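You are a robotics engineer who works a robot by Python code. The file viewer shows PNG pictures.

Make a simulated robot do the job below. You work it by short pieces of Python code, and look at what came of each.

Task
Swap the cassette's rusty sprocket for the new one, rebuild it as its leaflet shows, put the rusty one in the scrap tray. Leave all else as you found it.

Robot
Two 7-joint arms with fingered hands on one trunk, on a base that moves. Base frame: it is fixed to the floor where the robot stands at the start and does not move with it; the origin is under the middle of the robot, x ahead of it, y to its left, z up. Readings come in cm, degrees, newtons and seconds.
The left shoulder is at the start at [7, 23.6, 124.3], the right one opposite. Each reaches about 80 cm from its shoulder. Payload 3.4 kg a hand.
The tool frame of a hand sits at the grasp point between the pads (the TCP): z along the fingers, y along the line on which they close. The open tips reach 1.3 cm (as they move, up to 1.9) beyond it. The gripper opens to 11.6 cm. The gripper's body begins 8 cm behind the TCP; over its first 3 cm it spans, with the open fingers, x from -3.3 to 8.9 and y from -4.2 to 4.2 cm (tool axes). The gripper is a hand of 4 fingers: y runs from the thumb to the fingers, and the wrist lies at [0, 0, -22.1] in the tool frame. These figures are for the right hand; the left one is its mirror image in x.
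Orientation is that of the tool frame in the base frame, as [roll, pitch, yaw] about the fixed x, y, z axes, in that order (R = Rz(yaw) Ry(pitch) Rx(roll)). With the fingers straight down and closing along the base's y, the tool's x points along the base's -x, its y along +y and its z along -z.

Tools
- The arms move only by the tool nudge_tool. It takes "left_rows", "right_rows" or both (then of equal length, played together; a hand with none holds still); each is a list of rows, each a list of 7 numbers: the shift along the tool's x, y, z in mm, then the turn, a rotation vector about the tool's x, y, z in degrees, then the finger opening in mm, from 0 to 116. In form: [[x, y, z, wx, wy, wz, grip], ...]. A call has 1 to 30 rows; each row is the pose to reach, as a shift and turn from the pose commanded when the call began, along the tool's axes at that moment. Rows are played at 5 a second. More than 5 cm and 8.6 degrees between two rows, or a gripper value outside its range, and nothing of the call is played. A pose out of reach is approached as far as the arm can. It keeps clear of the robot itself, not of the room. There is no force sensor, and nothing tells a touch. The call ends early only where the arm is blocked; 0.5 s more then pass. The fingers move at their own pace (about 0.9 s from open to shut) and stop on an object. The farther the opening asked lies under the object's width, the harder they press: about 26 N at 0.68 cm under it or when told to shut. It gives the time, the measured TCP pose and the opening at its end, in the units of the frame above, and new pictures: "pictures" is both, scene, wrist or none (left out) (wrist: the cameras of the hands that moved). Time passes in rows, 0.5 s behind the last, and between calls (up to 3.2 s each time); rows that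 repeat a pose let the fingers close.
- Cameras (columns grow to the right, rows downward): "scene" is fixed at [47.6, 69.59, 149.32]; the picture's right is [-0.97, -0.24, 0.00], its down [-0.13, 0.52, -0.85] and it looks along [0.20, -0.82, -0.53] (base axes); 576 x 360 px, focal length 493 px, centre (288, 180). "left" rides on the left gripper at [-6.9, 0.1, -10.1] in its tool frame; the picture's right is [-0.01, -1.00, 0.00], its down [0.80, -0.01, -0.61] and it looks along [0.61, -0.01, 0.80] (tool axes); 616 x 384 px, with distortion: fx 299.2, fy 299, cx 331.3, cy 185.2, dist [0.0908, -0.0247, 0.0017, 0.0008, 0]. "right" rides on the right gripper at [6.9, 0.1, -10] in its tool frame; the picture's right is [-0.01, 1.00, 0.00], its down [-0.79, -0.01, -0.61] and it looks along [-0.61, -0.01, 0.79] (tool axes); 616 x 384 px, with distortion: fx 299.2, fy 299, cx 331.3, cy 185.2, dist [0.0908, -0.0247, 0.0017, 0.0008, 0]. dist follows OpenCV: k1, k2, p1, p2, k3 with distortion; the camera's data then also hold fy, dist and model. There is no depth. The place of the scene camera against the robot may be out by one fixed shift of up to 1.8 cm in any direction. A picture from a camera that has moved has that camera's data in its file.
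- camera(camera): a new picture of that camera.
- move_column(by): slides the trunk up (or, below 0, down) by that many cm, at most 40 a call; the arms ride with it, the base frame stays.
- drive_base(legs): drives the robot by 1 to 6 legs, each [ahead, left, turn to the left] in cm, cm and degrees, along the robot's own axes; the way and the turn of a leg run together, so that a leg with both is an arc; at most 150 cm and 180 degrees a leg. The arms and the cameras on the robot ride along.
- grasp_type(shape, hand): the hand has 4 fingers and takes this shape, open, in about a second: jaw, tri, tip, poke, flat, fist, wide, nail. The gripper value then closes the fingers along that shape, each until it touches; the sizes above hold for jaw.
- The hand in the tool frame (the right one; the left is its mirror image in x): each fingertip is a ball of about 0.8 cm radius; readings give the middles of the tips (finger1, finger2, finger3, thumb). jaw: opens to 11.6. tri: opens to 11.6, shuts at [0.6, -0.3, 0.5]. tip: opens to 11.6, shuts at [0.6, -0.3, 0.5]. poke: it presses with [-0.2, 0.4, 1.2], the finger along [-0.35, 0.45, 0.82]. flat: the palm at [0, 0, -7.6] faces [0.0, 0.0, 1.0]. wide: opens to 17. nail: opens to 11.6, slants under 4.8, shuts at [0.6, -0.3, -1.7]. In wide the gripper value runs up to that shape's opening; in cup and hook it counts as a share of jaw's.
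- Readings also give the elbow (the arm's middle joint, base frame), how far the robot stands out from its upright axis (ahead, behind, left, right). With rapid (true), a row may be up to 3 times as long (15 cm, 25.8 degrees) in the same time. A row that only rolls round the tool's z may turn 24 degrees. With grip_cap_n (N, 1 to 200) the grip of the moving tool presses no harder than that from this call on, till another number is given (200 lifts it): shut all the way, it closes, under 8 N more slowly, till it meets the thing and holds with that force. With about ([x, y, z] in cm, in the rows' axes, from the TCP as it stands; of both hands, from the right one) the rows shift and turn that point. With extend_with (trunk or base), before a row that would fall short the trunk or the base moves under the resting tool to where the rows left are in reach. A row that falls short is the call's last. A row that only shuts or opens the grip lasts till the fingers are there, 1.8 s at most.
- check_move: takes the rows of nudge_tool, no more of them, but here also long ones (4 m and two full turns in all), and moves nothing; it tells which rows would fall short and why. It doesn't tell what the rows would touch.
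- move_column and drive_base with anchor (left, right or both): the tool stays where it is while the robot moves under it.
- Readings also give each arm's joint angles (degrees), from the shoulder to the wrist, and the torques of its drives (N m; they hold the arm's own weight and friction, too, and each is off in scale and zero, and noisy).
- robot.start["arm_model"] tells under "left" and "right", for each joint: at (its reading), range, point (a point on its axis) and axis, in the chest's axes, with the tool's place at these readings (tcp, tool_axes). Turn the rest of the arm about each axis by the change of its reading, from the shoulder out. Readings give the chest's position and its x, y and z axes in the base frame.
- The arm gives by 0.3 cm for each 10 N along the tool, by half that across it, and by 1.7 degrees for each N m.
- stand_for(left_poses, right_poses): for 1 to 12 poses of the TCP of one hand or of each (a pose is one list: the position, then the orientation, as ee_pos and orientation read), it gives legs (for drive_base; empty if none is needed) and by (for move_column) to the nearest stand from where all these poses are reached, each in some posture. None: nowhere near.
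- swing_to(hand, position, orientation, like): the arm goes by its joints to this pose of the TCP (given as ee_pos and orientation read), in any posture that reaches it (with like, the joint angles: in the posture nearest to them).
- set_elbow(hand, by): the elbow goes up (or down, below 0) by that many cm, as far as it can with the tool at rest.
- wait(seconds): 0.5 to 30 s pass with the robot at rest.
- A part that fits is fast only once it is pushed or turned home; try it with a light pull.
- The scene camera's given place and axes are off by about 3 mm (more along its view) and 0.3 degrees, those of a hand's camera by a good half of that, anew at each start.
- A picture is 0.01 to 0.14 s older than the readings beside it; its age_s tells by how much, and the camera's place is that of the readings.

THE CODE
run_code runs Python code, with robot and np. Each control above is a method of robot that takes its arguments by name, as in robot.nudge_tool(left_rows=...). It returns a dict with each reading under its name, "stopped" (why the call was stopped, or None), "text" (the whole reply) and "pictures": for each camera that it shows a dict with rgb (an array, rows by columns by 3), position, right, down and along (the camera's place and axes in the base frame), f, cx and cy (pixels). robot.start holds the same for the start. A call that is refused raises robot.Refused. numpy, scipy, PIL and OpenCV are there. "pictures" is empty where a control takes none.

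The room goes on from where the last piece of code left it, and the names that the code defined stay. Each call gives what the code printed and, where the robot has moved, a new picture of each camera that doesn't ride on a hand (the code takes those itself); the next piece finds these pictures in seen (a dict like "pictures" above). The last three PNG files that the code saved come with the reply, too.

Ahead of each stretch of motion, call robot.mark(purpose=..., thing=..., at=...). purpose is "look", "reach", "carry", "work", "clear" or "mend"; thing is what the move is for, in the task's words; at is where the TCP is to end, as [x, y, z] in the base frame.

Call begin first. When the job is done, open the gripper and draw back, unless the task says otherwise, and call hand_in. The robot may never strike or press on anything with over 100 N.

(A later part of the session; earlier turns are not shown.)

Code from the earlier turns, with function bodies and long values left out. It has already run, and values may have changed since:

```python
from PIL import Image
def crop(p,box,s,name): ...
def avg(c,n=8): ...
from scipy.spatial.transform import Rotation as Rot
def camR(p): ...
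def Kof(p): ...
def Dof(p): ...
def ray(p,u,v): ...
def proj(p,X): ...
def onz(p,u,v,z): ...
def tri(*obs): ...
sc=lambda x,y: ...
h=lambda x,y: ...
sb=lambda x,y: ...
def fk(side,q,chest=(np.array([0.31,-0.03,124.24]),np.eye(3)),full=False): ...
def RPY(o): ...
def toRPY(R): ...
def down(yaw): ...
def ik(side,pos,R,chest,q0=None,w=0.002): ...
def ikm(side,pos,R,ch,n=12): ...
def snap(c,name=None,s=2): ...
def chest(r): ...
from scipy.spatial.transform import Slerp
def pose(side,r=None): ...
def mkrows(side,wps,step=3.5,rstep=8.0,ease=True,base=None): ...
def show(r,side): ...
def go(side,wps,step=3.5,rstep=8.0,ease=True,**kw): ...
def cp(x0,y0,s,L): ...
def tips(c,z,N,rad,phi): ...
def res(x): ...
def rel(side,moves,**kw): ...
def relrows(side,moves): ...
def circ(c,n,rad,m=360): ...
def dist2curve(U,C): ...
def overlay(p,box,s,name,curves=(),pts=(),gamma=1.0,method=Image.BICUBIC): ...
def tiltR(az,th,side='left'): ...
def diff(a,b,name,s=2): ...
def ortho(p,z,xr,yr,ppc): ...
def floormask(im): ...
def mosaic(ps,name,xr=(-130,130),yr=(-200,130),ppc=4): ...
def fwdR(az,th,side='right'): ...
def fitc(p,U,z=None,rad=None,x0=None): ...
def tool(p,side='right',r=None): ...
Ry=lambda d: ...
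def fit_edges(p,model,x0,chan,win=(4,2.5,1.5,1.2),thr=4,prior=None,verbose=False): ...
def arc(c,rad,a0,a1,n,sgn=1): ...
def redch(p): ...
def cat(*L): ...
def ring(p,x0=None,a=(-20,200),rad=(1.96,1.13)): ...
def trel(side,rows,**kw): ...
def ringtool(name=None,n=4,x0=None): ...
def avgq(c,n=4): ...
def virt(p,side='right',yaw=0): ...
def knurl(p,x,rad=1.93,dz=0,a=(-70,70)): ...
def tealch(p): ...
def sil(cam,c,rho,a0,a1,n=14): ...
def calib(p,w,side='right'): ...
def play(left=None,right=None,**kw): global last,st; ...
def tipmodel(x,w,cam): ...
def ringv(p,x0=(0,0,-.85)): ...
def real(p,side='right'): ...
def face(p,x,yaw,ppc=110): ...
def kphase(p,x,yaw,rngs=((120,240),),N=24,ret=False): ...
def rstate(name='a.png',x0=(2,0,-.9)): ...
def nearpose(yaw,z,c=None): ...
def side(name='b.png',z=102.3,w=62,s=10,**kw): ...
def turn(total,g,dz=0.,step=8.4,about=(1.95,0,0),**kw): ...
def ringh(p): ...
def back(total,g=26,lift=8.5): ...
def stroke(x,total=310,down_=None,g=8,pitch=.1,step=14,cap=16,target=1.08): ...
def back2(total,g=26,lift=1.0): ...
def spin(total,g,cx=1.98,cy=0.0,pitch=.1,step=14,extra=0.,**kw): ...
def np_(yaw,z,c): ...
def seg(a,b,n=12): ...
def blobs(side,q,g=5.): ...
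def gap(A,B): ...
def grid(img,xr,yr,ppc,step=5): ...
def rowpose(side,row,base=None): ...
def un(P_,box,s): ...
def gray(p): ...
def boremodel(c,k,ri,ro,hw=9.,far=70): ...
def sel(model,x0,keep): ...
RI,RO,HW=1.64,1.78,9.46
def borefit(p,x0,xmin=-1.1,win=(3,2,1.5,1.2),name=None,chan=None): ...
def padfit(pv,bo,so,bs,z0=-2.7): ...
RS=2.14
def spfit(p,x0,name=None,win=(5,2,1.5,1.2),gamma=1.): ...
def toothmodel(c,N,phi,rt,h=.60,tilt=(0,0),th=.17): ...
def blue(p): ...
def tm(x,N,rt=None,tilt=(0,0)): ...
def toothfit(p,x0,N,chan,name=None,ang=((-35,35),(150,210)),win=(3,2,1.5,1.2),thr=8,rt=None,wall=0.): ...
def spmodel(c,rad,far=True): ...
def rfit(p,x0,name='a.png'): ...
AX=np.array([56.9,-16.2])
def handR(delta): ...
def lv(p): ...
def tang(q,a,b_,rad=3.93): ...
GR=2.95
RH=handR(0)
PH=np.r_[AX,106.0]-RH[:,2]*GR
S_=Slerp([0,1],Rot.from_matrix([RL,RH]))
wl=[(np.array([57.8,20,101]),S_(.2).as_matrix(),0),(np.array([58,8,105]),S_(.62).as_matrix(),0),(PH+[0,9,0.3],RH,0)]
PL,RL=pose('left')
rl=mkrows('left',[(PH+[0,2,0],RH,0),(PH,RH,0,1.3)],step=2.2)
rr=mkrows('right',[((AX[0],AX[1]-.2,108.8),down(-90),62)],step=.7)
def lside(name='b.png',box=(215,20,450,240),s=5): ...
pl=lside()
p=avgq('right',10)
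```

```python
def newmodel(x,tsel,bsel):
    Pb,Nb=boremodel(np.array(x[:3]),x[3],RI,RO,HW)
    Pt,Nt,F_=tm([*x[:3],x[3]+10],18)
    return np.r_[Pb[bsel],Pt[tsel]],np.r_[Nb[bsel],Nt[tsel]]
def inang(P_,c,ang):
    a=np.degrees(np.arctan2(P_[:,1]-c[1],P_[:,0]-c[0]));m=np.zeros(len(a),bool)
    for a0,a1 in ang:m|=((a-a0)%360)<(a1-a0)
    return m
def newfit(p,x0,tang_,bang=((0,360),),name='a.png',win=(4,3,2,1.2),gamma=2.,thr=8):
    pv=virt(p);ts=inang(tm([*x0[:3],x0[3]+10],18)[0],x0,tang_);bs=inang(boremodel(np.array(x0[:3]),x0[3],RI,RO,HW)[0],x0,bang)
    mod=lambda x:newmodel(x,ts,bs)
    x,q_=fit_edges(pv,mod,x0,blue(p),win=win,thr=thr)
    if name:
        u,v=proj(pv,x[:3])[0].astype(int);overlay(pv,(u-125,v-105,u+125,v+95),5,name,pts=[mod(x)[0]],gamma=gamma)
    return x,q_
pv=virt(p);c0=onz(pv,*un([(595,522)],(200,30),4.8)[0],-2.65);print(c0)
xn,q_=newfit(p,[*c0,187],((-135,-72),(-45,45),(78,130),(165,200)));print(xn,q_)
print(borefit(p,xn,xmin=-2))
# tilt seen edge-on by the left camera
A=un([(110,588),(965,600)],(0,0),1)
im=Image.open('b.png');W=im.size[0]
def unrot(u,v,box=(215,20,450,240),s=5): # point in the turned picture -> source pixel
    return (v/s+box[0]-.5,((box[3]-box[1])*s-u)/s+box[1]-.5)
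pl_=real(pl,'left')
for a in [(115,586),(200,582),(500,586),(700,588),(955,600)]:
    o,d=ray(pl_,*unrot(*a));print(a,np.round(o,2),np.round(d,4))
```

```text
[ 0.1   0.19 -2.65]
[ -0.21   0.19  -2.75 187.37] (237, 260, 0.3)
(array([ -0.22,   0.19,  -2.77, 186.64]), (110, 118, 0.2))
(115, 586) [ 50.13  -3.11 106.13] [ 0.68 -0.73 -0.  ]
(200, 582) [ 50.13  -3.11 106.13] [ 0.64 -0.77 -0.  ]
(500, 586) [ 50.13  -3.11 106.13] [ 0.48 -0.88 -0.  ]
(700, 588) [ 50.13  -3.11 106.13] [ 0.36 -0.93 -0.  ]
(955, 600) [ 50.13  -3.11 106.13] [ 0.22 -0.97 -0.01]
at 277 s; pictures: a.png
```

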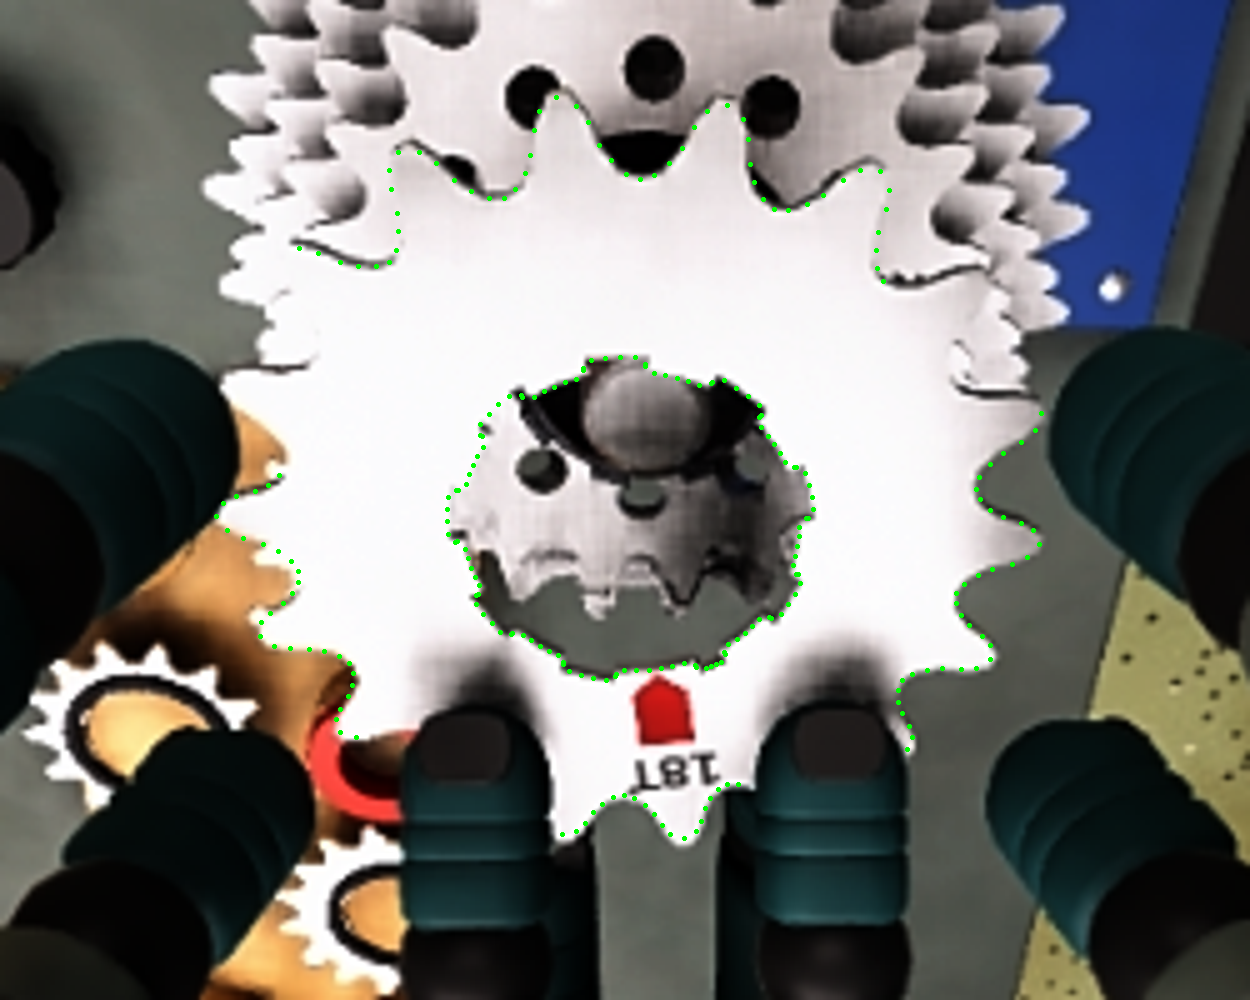

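```python
robot.mark(purpose='reach',thing='new sprocket',at=[57.0,-16.5,107.4])
rows=[[1.4*f,-1.9*f,13.3*g,0,0,-2.5*f,63] for f,g in((.7,.4),(1,.8),(1,1))]
print(robot.check_move(right_rows=rows)['text'][:200])
trel('right',rows)
pl=lside()
p=avgq('right',10);xn,q_=newfit(p,[-.35,0,-1.42,184.7],((-115,-75),(-45,45),(78,112),(165,200)));print(xn,q_)
```

```text
every row is in reach
right fingertips at the last pose, as now bent (base frame): [[53.2, -18.4, 106.9], [53.0, -14.6, 107.0], [60.8, -14.3, 107.0], [61.0, -18.1, 107.0]]
right t 278.2 pos [57.08, -16.52, 107.42] ori [-179.8, 0.1, -87.6] w 6.24 q [113.7, 47.4, -105.4, 129.4, -76.5, 81.9, 76.5] stopped None
   tips [[1.93, 3.92, 0.6], [-1.88, 4.04, 0.36], [-1.9, -3.91, 0.42], [1.91, -3.91, 0.33]] tq [9.73, -1.39, 7.83, -0.74, -0.25, -0.05, 0.11]
[ -0.41   0.01  -1.52 184.66] (192, 237, 0.32)
at 278 s; pictures: scene, b.png, a.png
```

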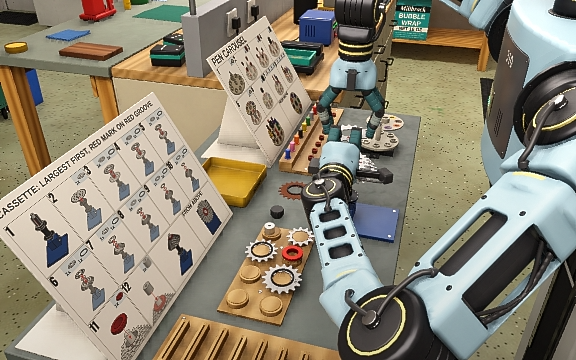

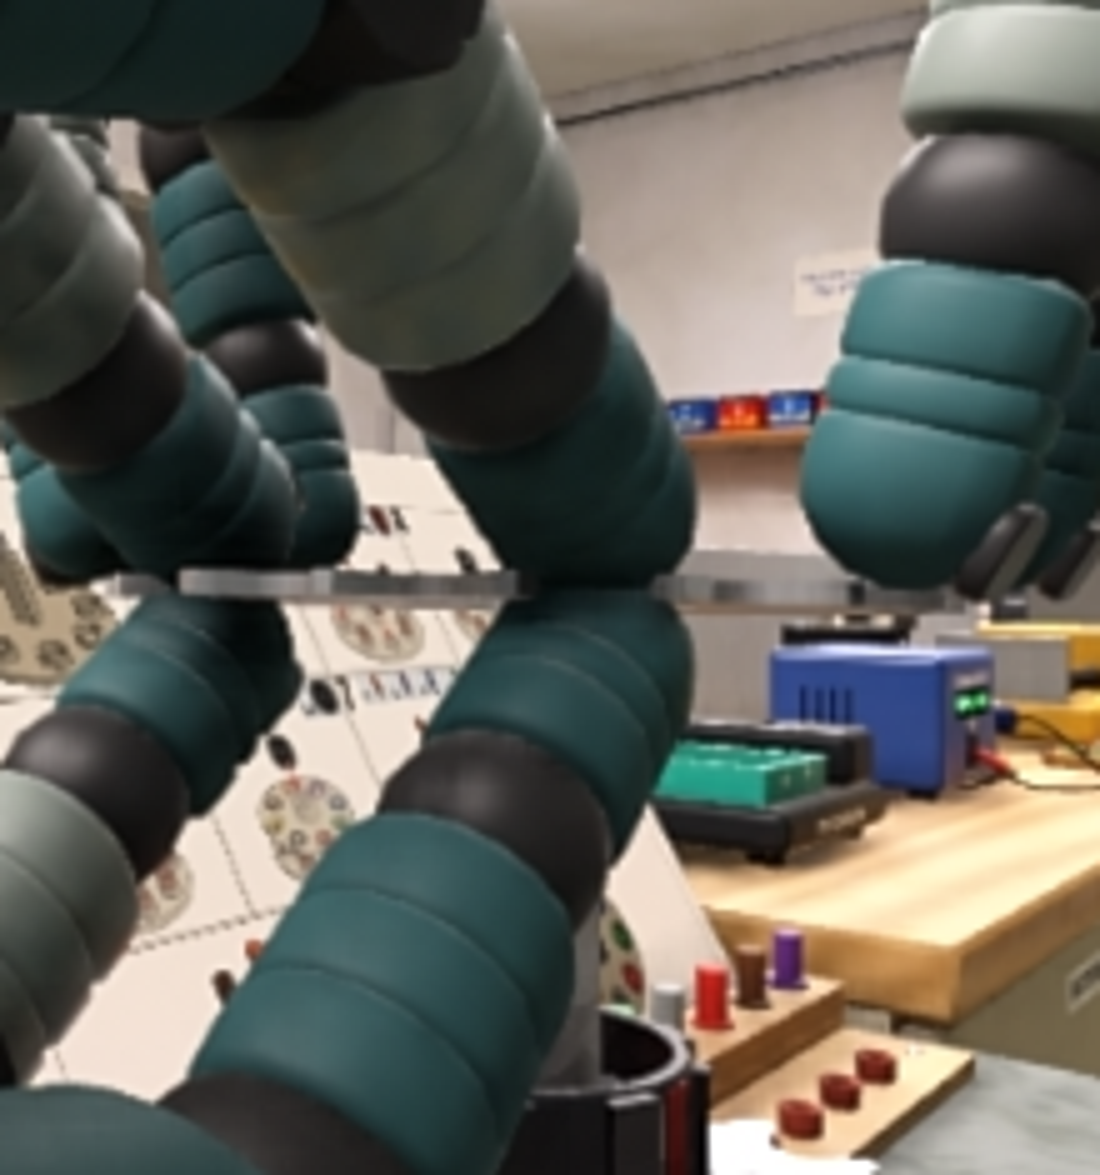

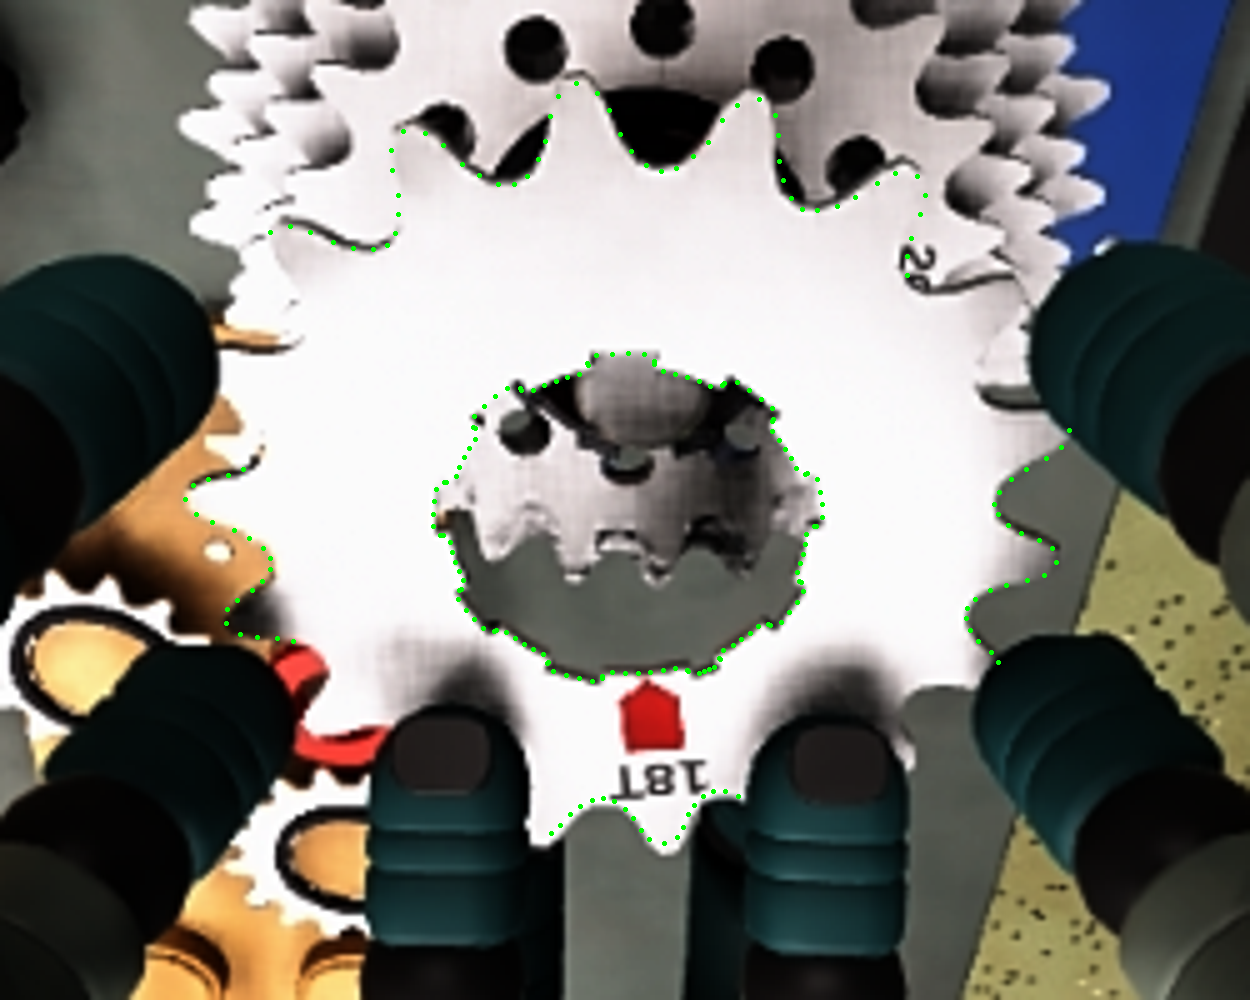

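```python
trel('right',[[-.5,0,1.5,0,0,0,63],[-.5,0,1.5,0,0,0,39],[-.5,0,1.5,0,0,0,39]],grip_cap_n=14)
pl=lside(box=(270,30,400,250),s=6)
p=avgq('right',10);xn,q_=newfit(p,[-.35,0,-1.42,184.7],((-112,-85),(-45,45),(88,112),(165,200)));print(xn,q_)
```

```text
right t 280.2 pos [57.13, -16.36, 107.32] ori [-179.7, 0.2, -87.6] w 4.29 q [113.6, 47.4, -105.4, 129.5, -76.7, 81.7, 76.6] stopped None
   tips [[1.89, 2.75, 0.45], [-1.93, 3.31, 0.54], [-1.91, -3.37, 0.5], [1.94, -2.84, 0.44]] tq [9.31, -1.1, 6.82, -0.5, -0.13, 0.0, 0.06]
[ -0.23   0.02  -1.43 184.88] (149, 224, 0.41)
at 280 s; pictures: scene, b.png, a.png
```

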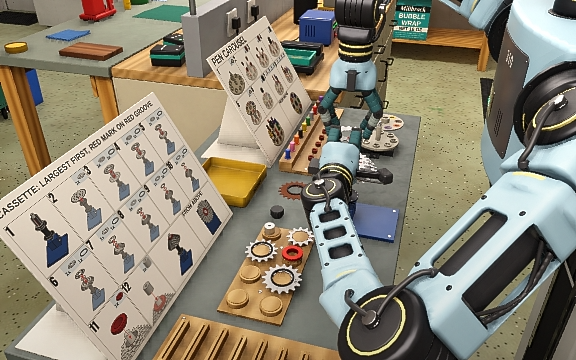

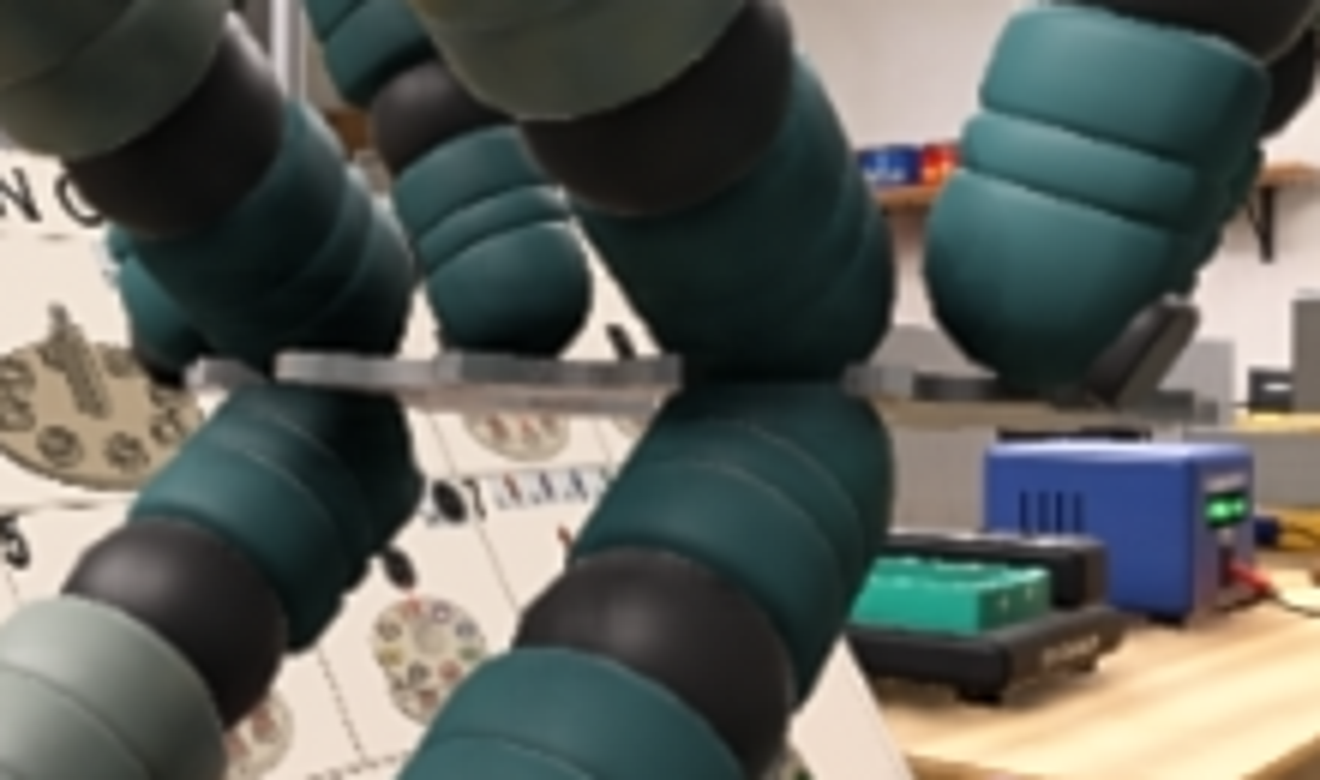

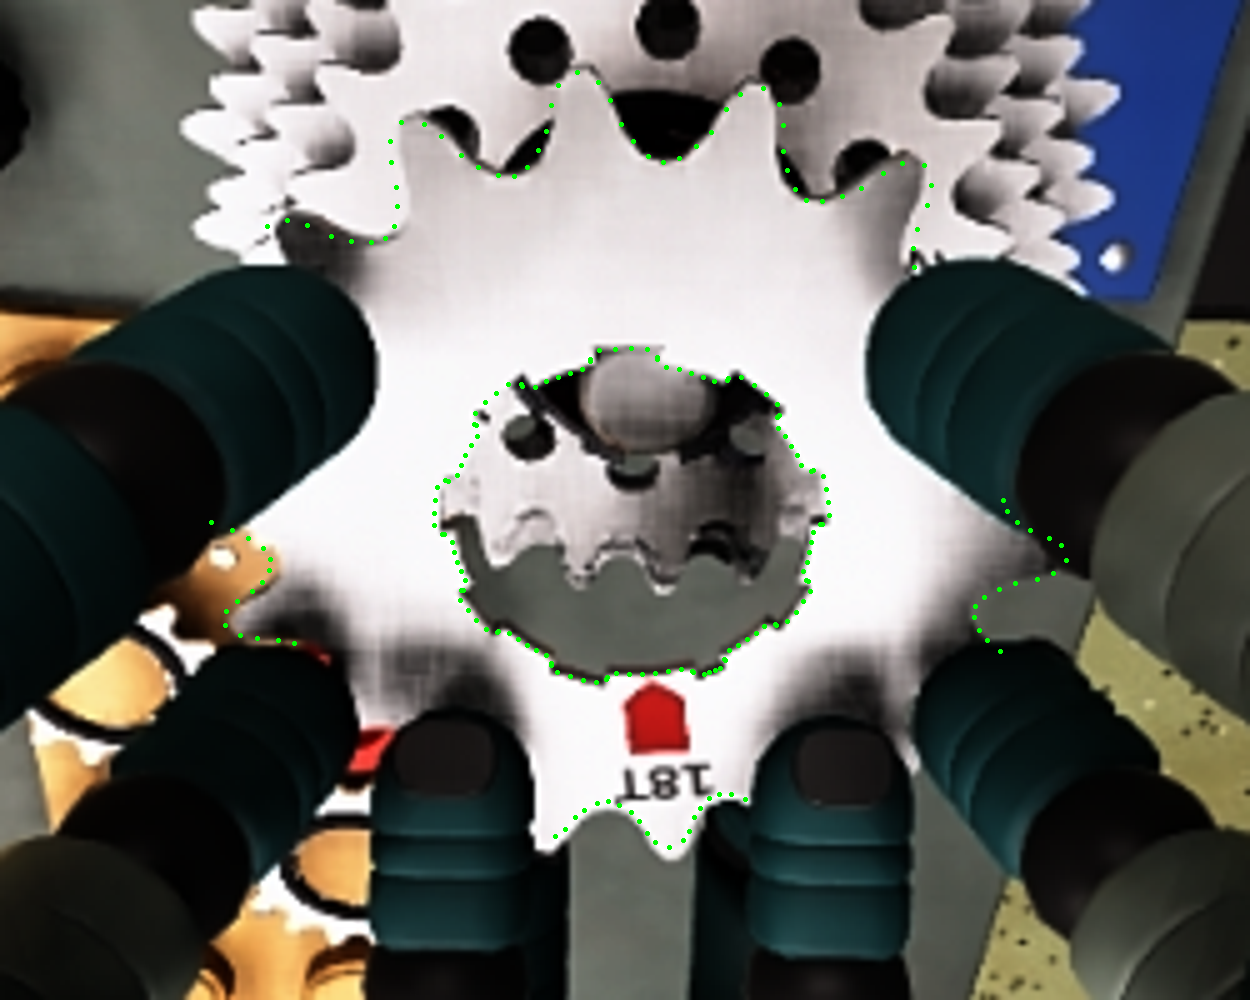

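```python
robot.mark(purpose='mend',thing='new sprocket',at=[57.0,-13.6,105.4])
rl=relrows('left',[(0,0,0,0,0),(0,0,0,0,0),(0,1.4,-.9,0,0),(0,2.4,-1.8,0,0),(0,2.8,-2.2,0,0)])
rr=relrows('right',[(0,0,.15,0,62),(0,0,.35,0,63),(0,1.4,-.5,0,63),(0,2.4,-1.4,0,63),(0,2.8,-1.8,0,63)])
play(left=rl,right=rr)
pl=lside(box=(270,10,420,250),s=5.5)
p=avgq('right',10);xn,q_=newfit(p,[-.3,0,-1.95,184.7],((-112,-85),(-45,45),(88,112),(165,200)));print(xn,q_)
```

```text
left t 281.7 pos [56.83, -10.32, 103.85] ori [89.7, -0.1, -0.2] w 0.0 q [39.4, 47.0, -76.1, 114.4, -22.2, 25.4, 69.6] stopped None
   tips [[-1.92, 0.68, 0.52], [1.87, 0.62, 0.39], [1.87, -0.61, 0.39], [-1.91, -0.6, 0.53]] tq [7.62, 0.6, 6.23, 3.67, 0.38, 0.3, -0.04]
right t 281.7 pos [56.93, -13.54, 105.62] ori [-179.8, 0.0, -87.6] w 6.24 q [112.0, 40.4, -107.3, 127.3, -78.6, 78.1, 80.9] stopped None
   tips [[1.87, 3.86, 0.47], [-1.87, 3.89, 0.51], [-1.85, -3.85, 0.55], [1.96, -3.92, 0.52]] tq [10.06, -0.64, 8.06, -0.84, -0.24, -0.08, 0.1]
[ -0.36   0.05  -1.69 184.77] (189, 224, 0.23)
at 282 s; pictures: scene, b.png, a.png
```

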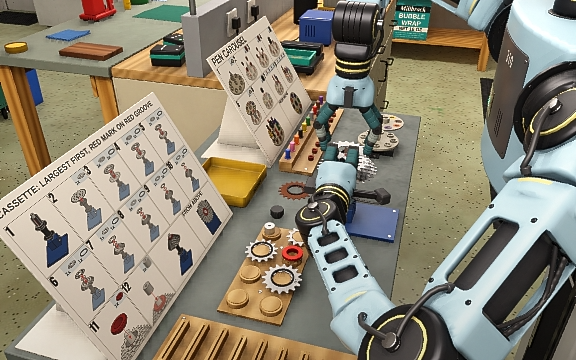

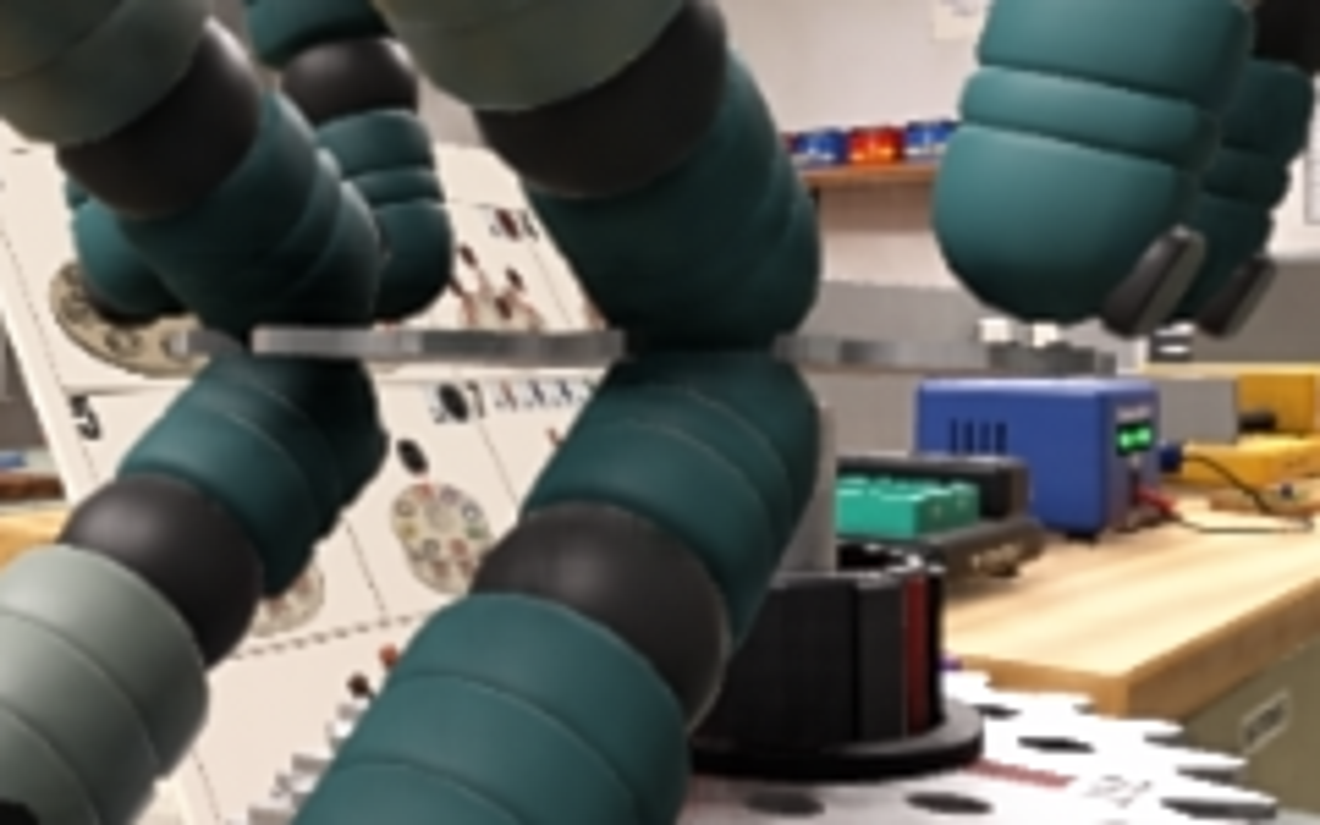

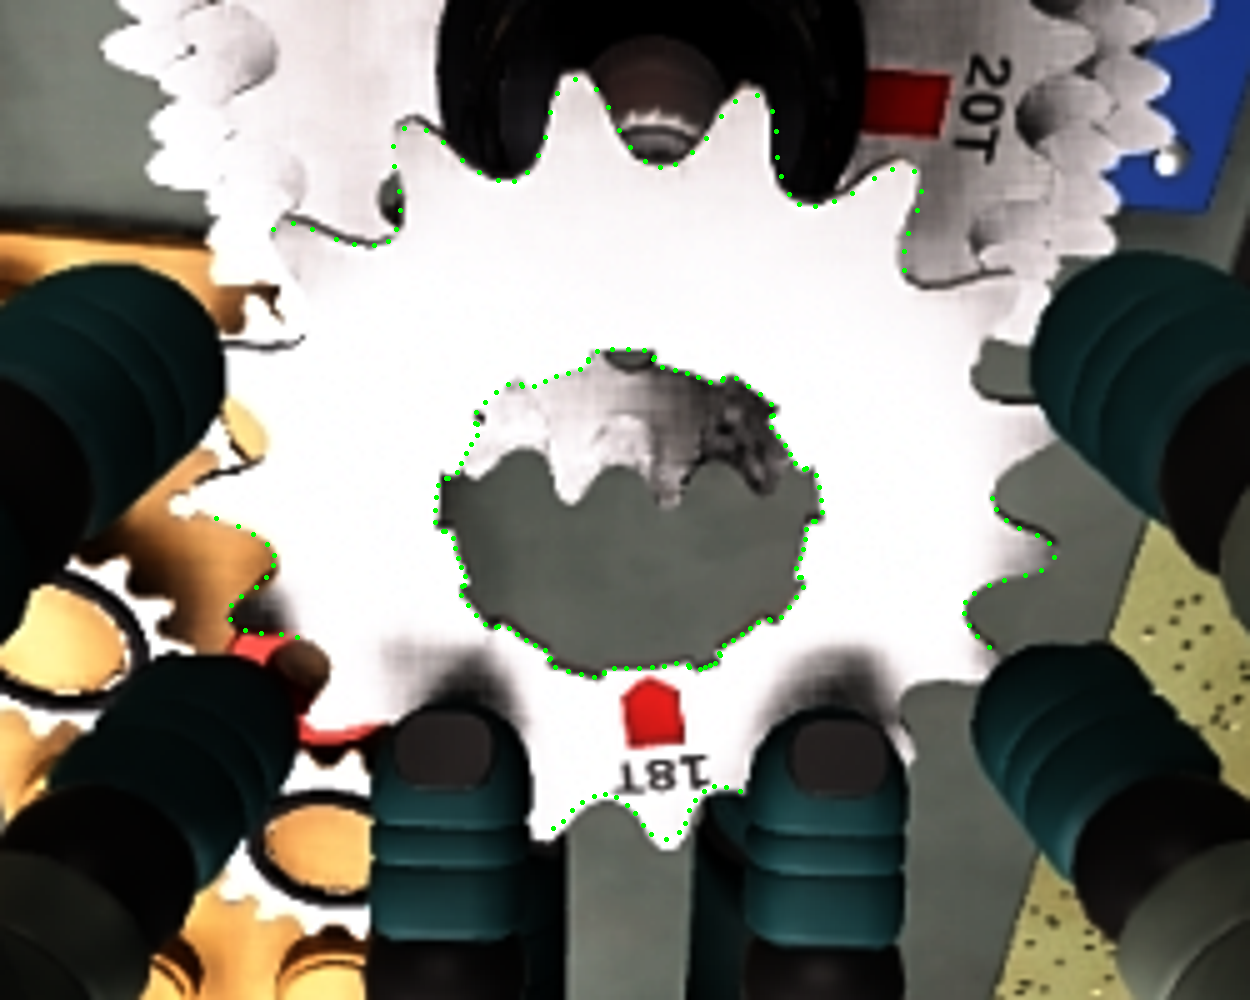

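```python
rl=relrows('left',[(0,0,-.3,0,0),(0,0,-.45,0,0),(0,0,-.45,0,0)])
rr=[[-.5,-.4,4,0,0,0,63],[-.5,-.4,7,0,0,0,63],[-.5,-.4,8.5,0,0,0,62]]
play(left=rl,right=rr)
pl=lside('c.png',box=(290,10,390,250),s=5.5)
trel('right',[[0,0,0,0,0,0,39],[0,0,0,0,0,0,39]],grip_cap_n=14)
pl=lside(box=(290,10,390,250),s=5.5)
p=avgq('right',10);xn,q_=newfit(p,[-.3,0,-1.45,184.7],((-112,-85),(-45,45),(88,112),(165,200)));print(xn,q_)
```

```text
left t 282.6 pos [56.85, -10.38, 103.35] ori [89.7, -0.2, -0.2] w 0.0 q [38.8, 46.6, -76.0, 113.5, -22.2, 25.9, 69.0] stopped None
   tips [[-1.92, 0.68, 0.52], [1.87, 0.62, 0.39], [1.87, -0.61, 0.39], [-1.91, -0.6, 0.53]] tq [7.33, -0.36, 6.29, 3.53, 0.39, 0.22, -0.05]
right t 282.6 pos [57.07, -13.46, 104.61] ori [-179.8, 0.1, -87.6] w 6.24 q [111.1, 40.0, -107.9, 127.2, -79.8, 77.2, 81.2] stopped None
   tips [[1.87, 3.86, 0.47], [-1.87, 3.89, 0.51], [-1.85, -3.85, 0.55], [1.96, -3.92, 0.52]] tq [10.05, -0.49, 7.49, -0.65, -0.26, 0.0, 0.08]
right t 283.7 pos [57.06, -13.41, 104.82] ori [-179.8, 0.1, -87.6] w 5.08 q [111.2, 40.1, -107.8, 127.2, -79.6, 77.4, 81.1] stopped None
   tips [[1.85, 3.3, 0.49], [-1.96, 3.29, 0.49], [-1.93, -3.36, 0.49], [1.87, -3.24, 0.4]] tq [8.81, -0.47, 6.6, -0.5, -0.24, -0.03, 0.04]
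[ -0.3    0.02  -1.58 185.18] (206, 224, 0.2)
at 284 s; pictures: scene, c.png, b.png, a.png
```

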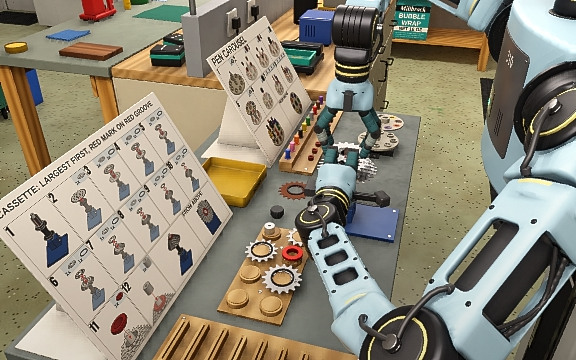

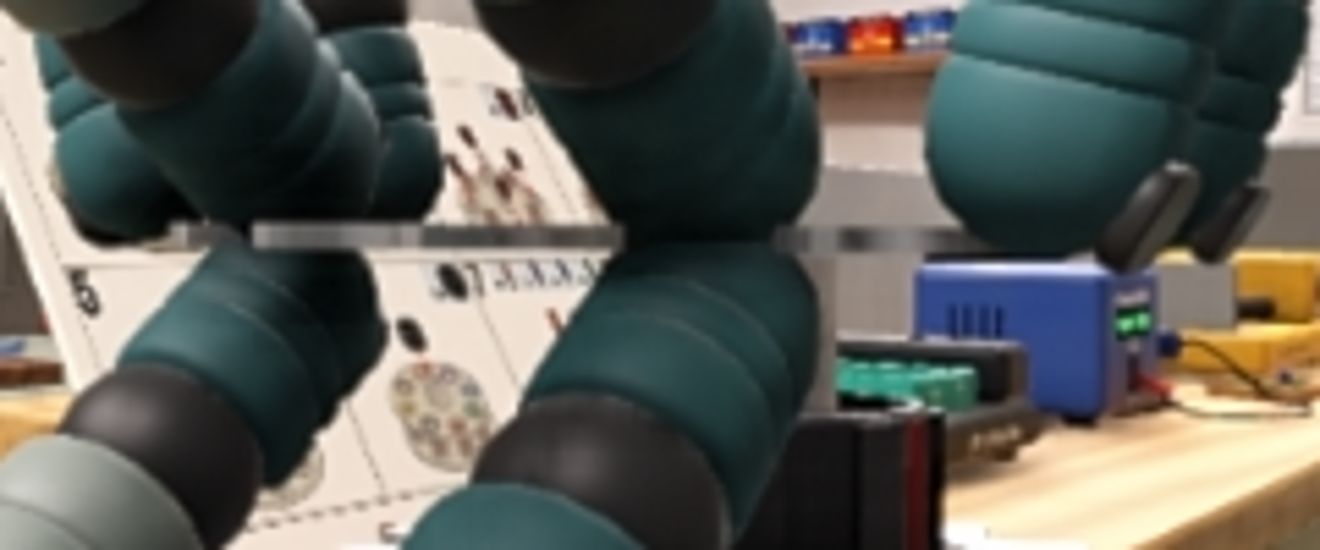

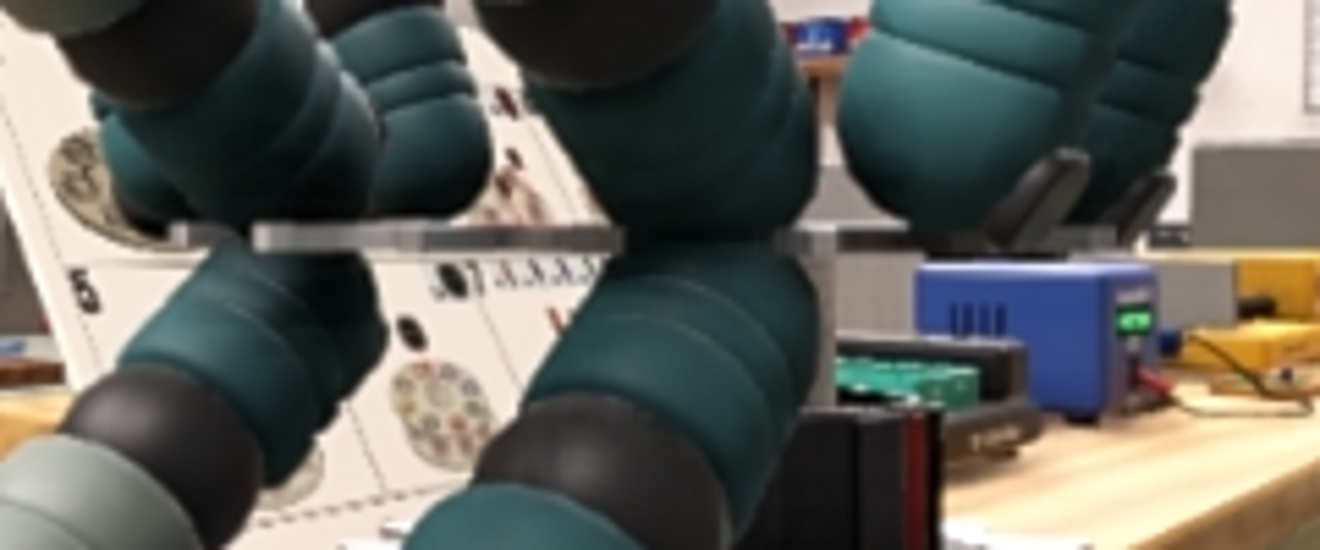

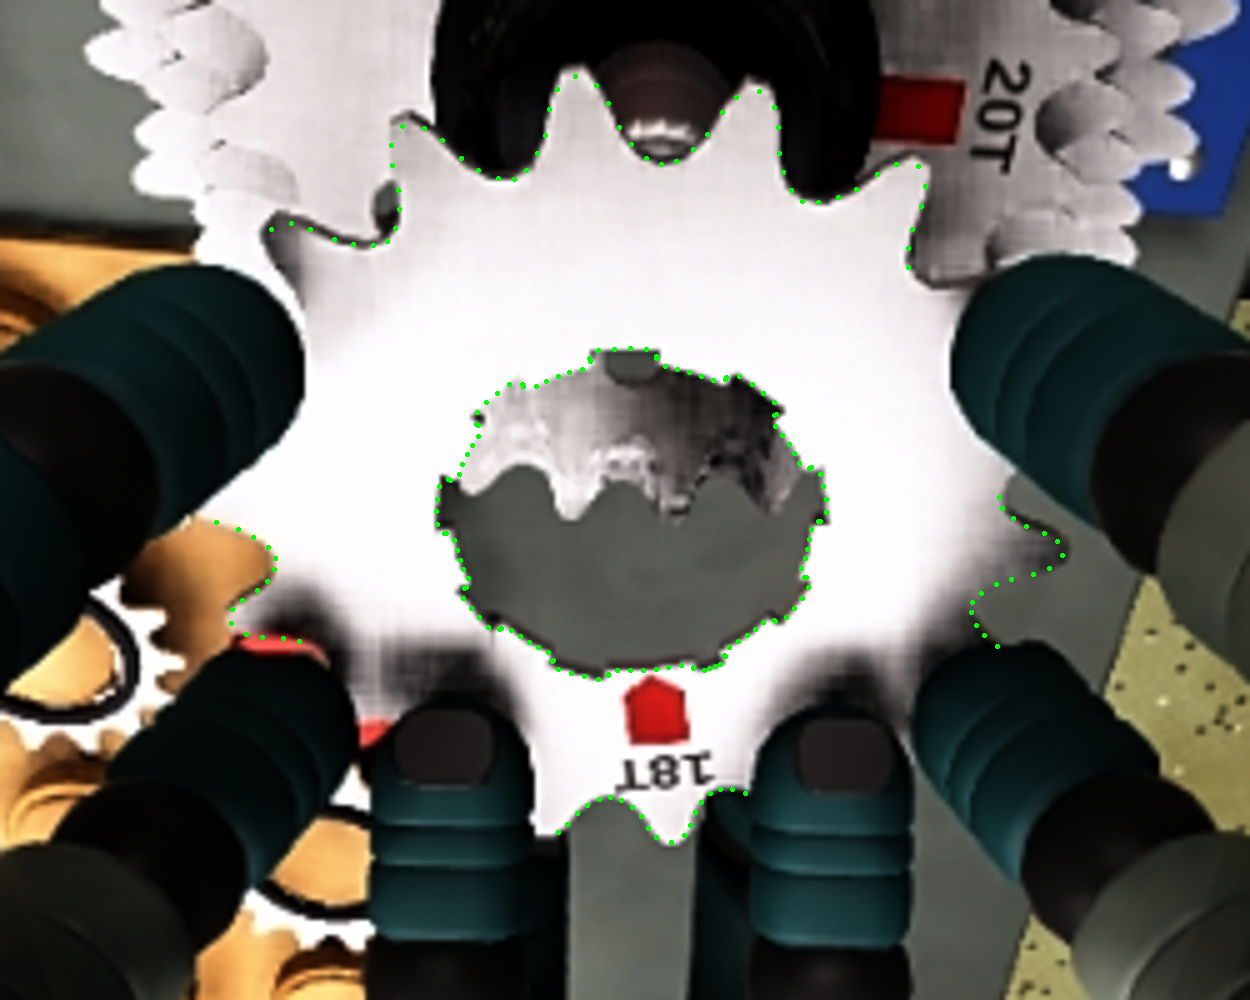

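```python
robot.mark(purpose='clear',thing='new sprocket (left hand)',at=[51,-4,101.5])
PL,RL=pose('left')
mv=[(0,0,0,0,0),(0,0,0,0,12),(0,0,0,0,13),(0,1.2,0,0,13),(0,3.2,0,0,16),(-1.2,5.2,-.3,0,30),(-3.4,6.2,-1.0,0,48),(-5.2,6.4,-1.6,0,60),(-5.85,6.4,-1.85,0,64)]
rl=relrows('left',mv);rr=[[0,0,-1.6,0,0,0,39]]*3+[[0,0,-2,0,0,0,39]]*6
play(left=rl,right=rr)
def hubside(name='b.png',z=102,w=60,h_=42,s=10,n=8,**kw):
    pl=avgq('left',n);u,v=proj(real(pl,'left'),[*AX,z])[0].astype(int);box=(u-h_,v-w,u+h_,v+w)
    overlay(real(pl,'left'),box,s,name,**kw);Image.open(name).rotate(-90,expand=True).save(name);pl['box']=box;pl['s']=s;return pl
pl=hubside(w=85,h_=55,s=7)
p=avgq('right',10);xn,q_=newfit(p,[-.3,0,-1.55,185],((-112,-85),(-45,45),(88,112),(150,210)));print(xn,q_)
```

```text
left t 286.7 pos [51.05, -3.82, 101.5] ori [89.8, -0.1, 0.1] w 6.35 q [24.6, 61.6, -70.8, 123.3, -17.3, 30.9, 56.3] stopped None
   tips [[-1.86, 3.97, 0.5], [1.88, 4.03, 0.52], [1.94, -3.95, 0.5], [-1.93, -3.98, 0.51]] tq [5.6, 3.18, 5.1, 3.98, 0.34, 0.38, -0.02]
right t 286.7 pos [57.1, -13.41, 104.86] ori [-179.8, 0.1, -87.6] w 4.14 q [111.2, 40.1, -107.8, 127.1, -79.6, 77.4, 81.0] stopped None
   tips [[1.84, 2.66, 0.42], [-1.84, 2.67, 0.33], [-1.94, -3.96, 0.53], [1.93, -1.99, 0.09]] tq [10.57, -0.85, 8.58, -0.53, -0.15, -0.01, 0.11]
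[ -0.35   0.07  -1.72 184.57] (28, 240, 0.26)
at 287 s; pictures: scene, b.png, a.png
```

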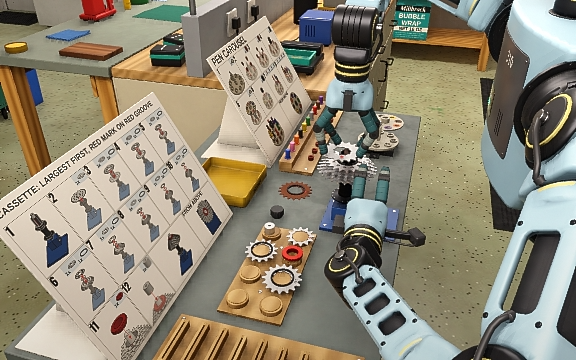

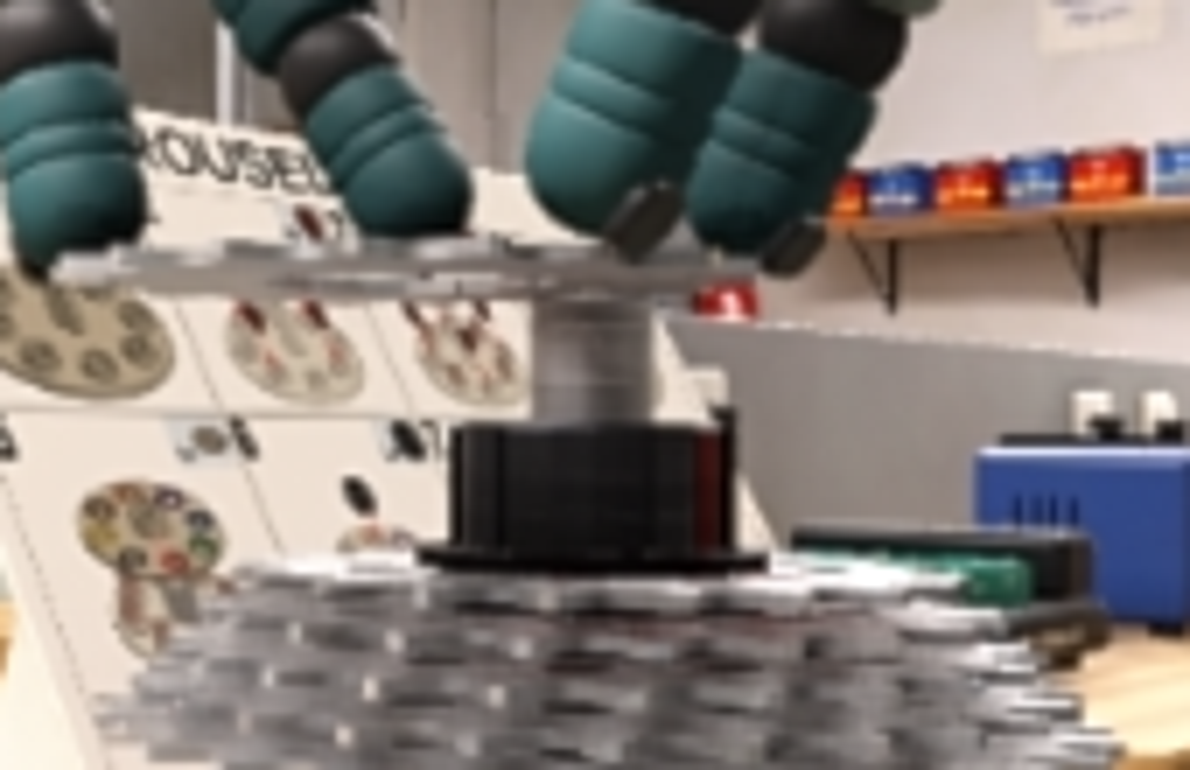

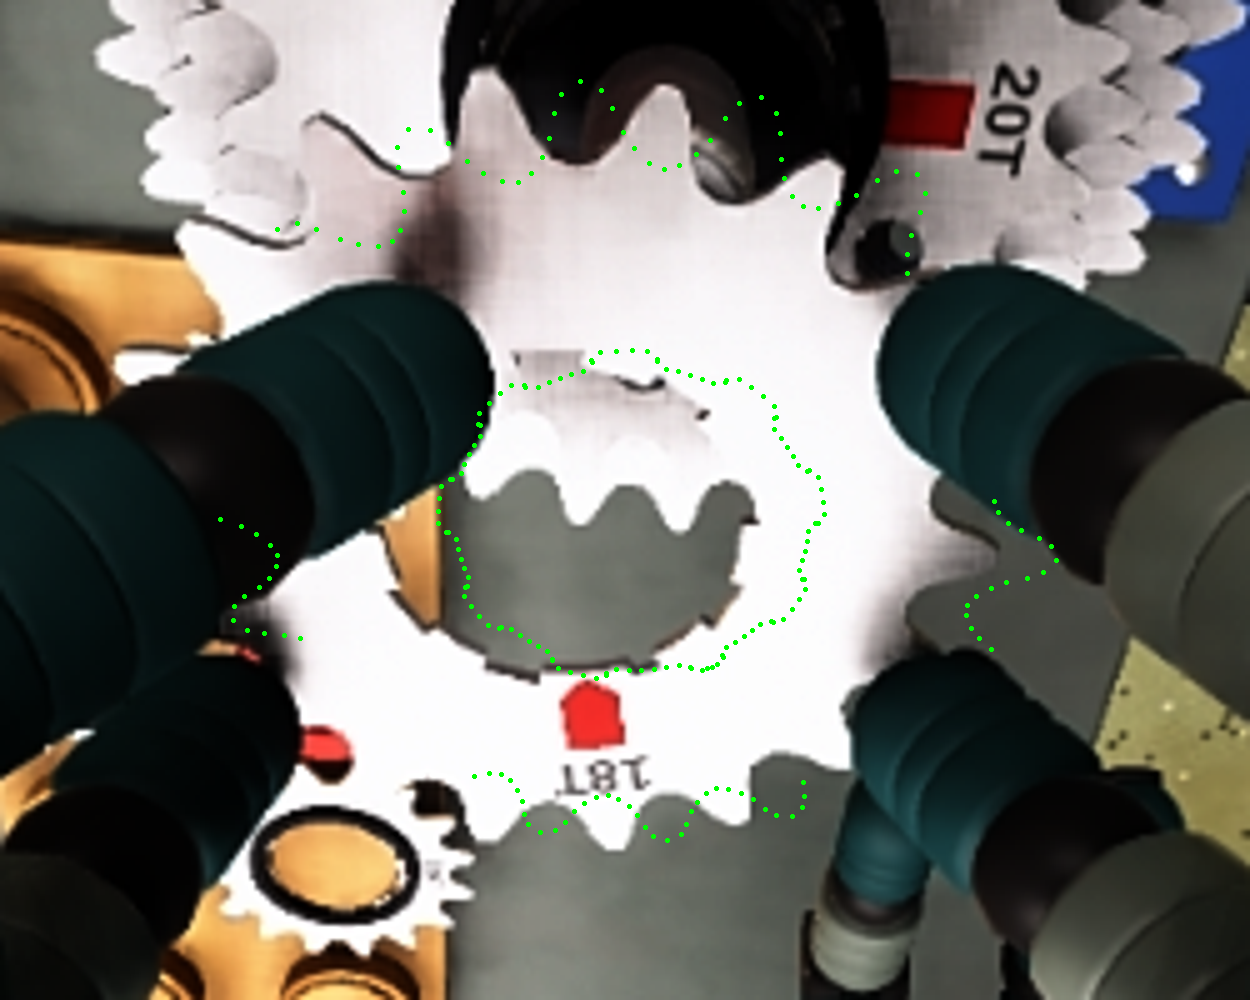

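```python
xn,q_=newfit(p,[-.3,.62,-1.62,184.5],((-112,-85),(-45,45),(150,210)),bang=((-170,20),(130,190)),win=(5,3,2,1.2));print(xn,q_)
P,R=pose('right');C=P+R@(xn[:3]*[1,-1,-1]);print('sprocket',C,'hub',AX)
pv=virt(p)
# the spacer under the rusty one still lies on the 20T sprocket: its foot gives the hub's middle
hz=-(P[2]-(101.7-1.52-.425));h0=R.T@(np.r_[AX,0]-P)*[1,-1,-1]
mod=lambda x:cat(arc([x[0],x[1],hz],RS,-75,-35,12,-1),arc([x[0],x[1],hz],RS,-30,30,16,-1),arc([x[0],x[1],hz],RS,35,100,16,-1))
xh,q_=fit_edges(pv,mod,h0[:2],blue(p),win=(5,2,1.2),thr=10);print(h0,xh,q_,hz)
overlay(pv,(200,0,460,230),4.5,'b.png',pts=[mod(xh)[0]])
```

```text
[ -0.27   0.72  -1.55 185.43] (173, 189, 0.21)
sprocket [ 57.81 -13.11 103.31] hub [ 56.9 -16.2]
[   2.96   -0.68 -104.85] [ 2.89 -0.9 ] (7, 44, 0.12) -5.10499999999999
at 287 s; pictures: a.png, b.png
```

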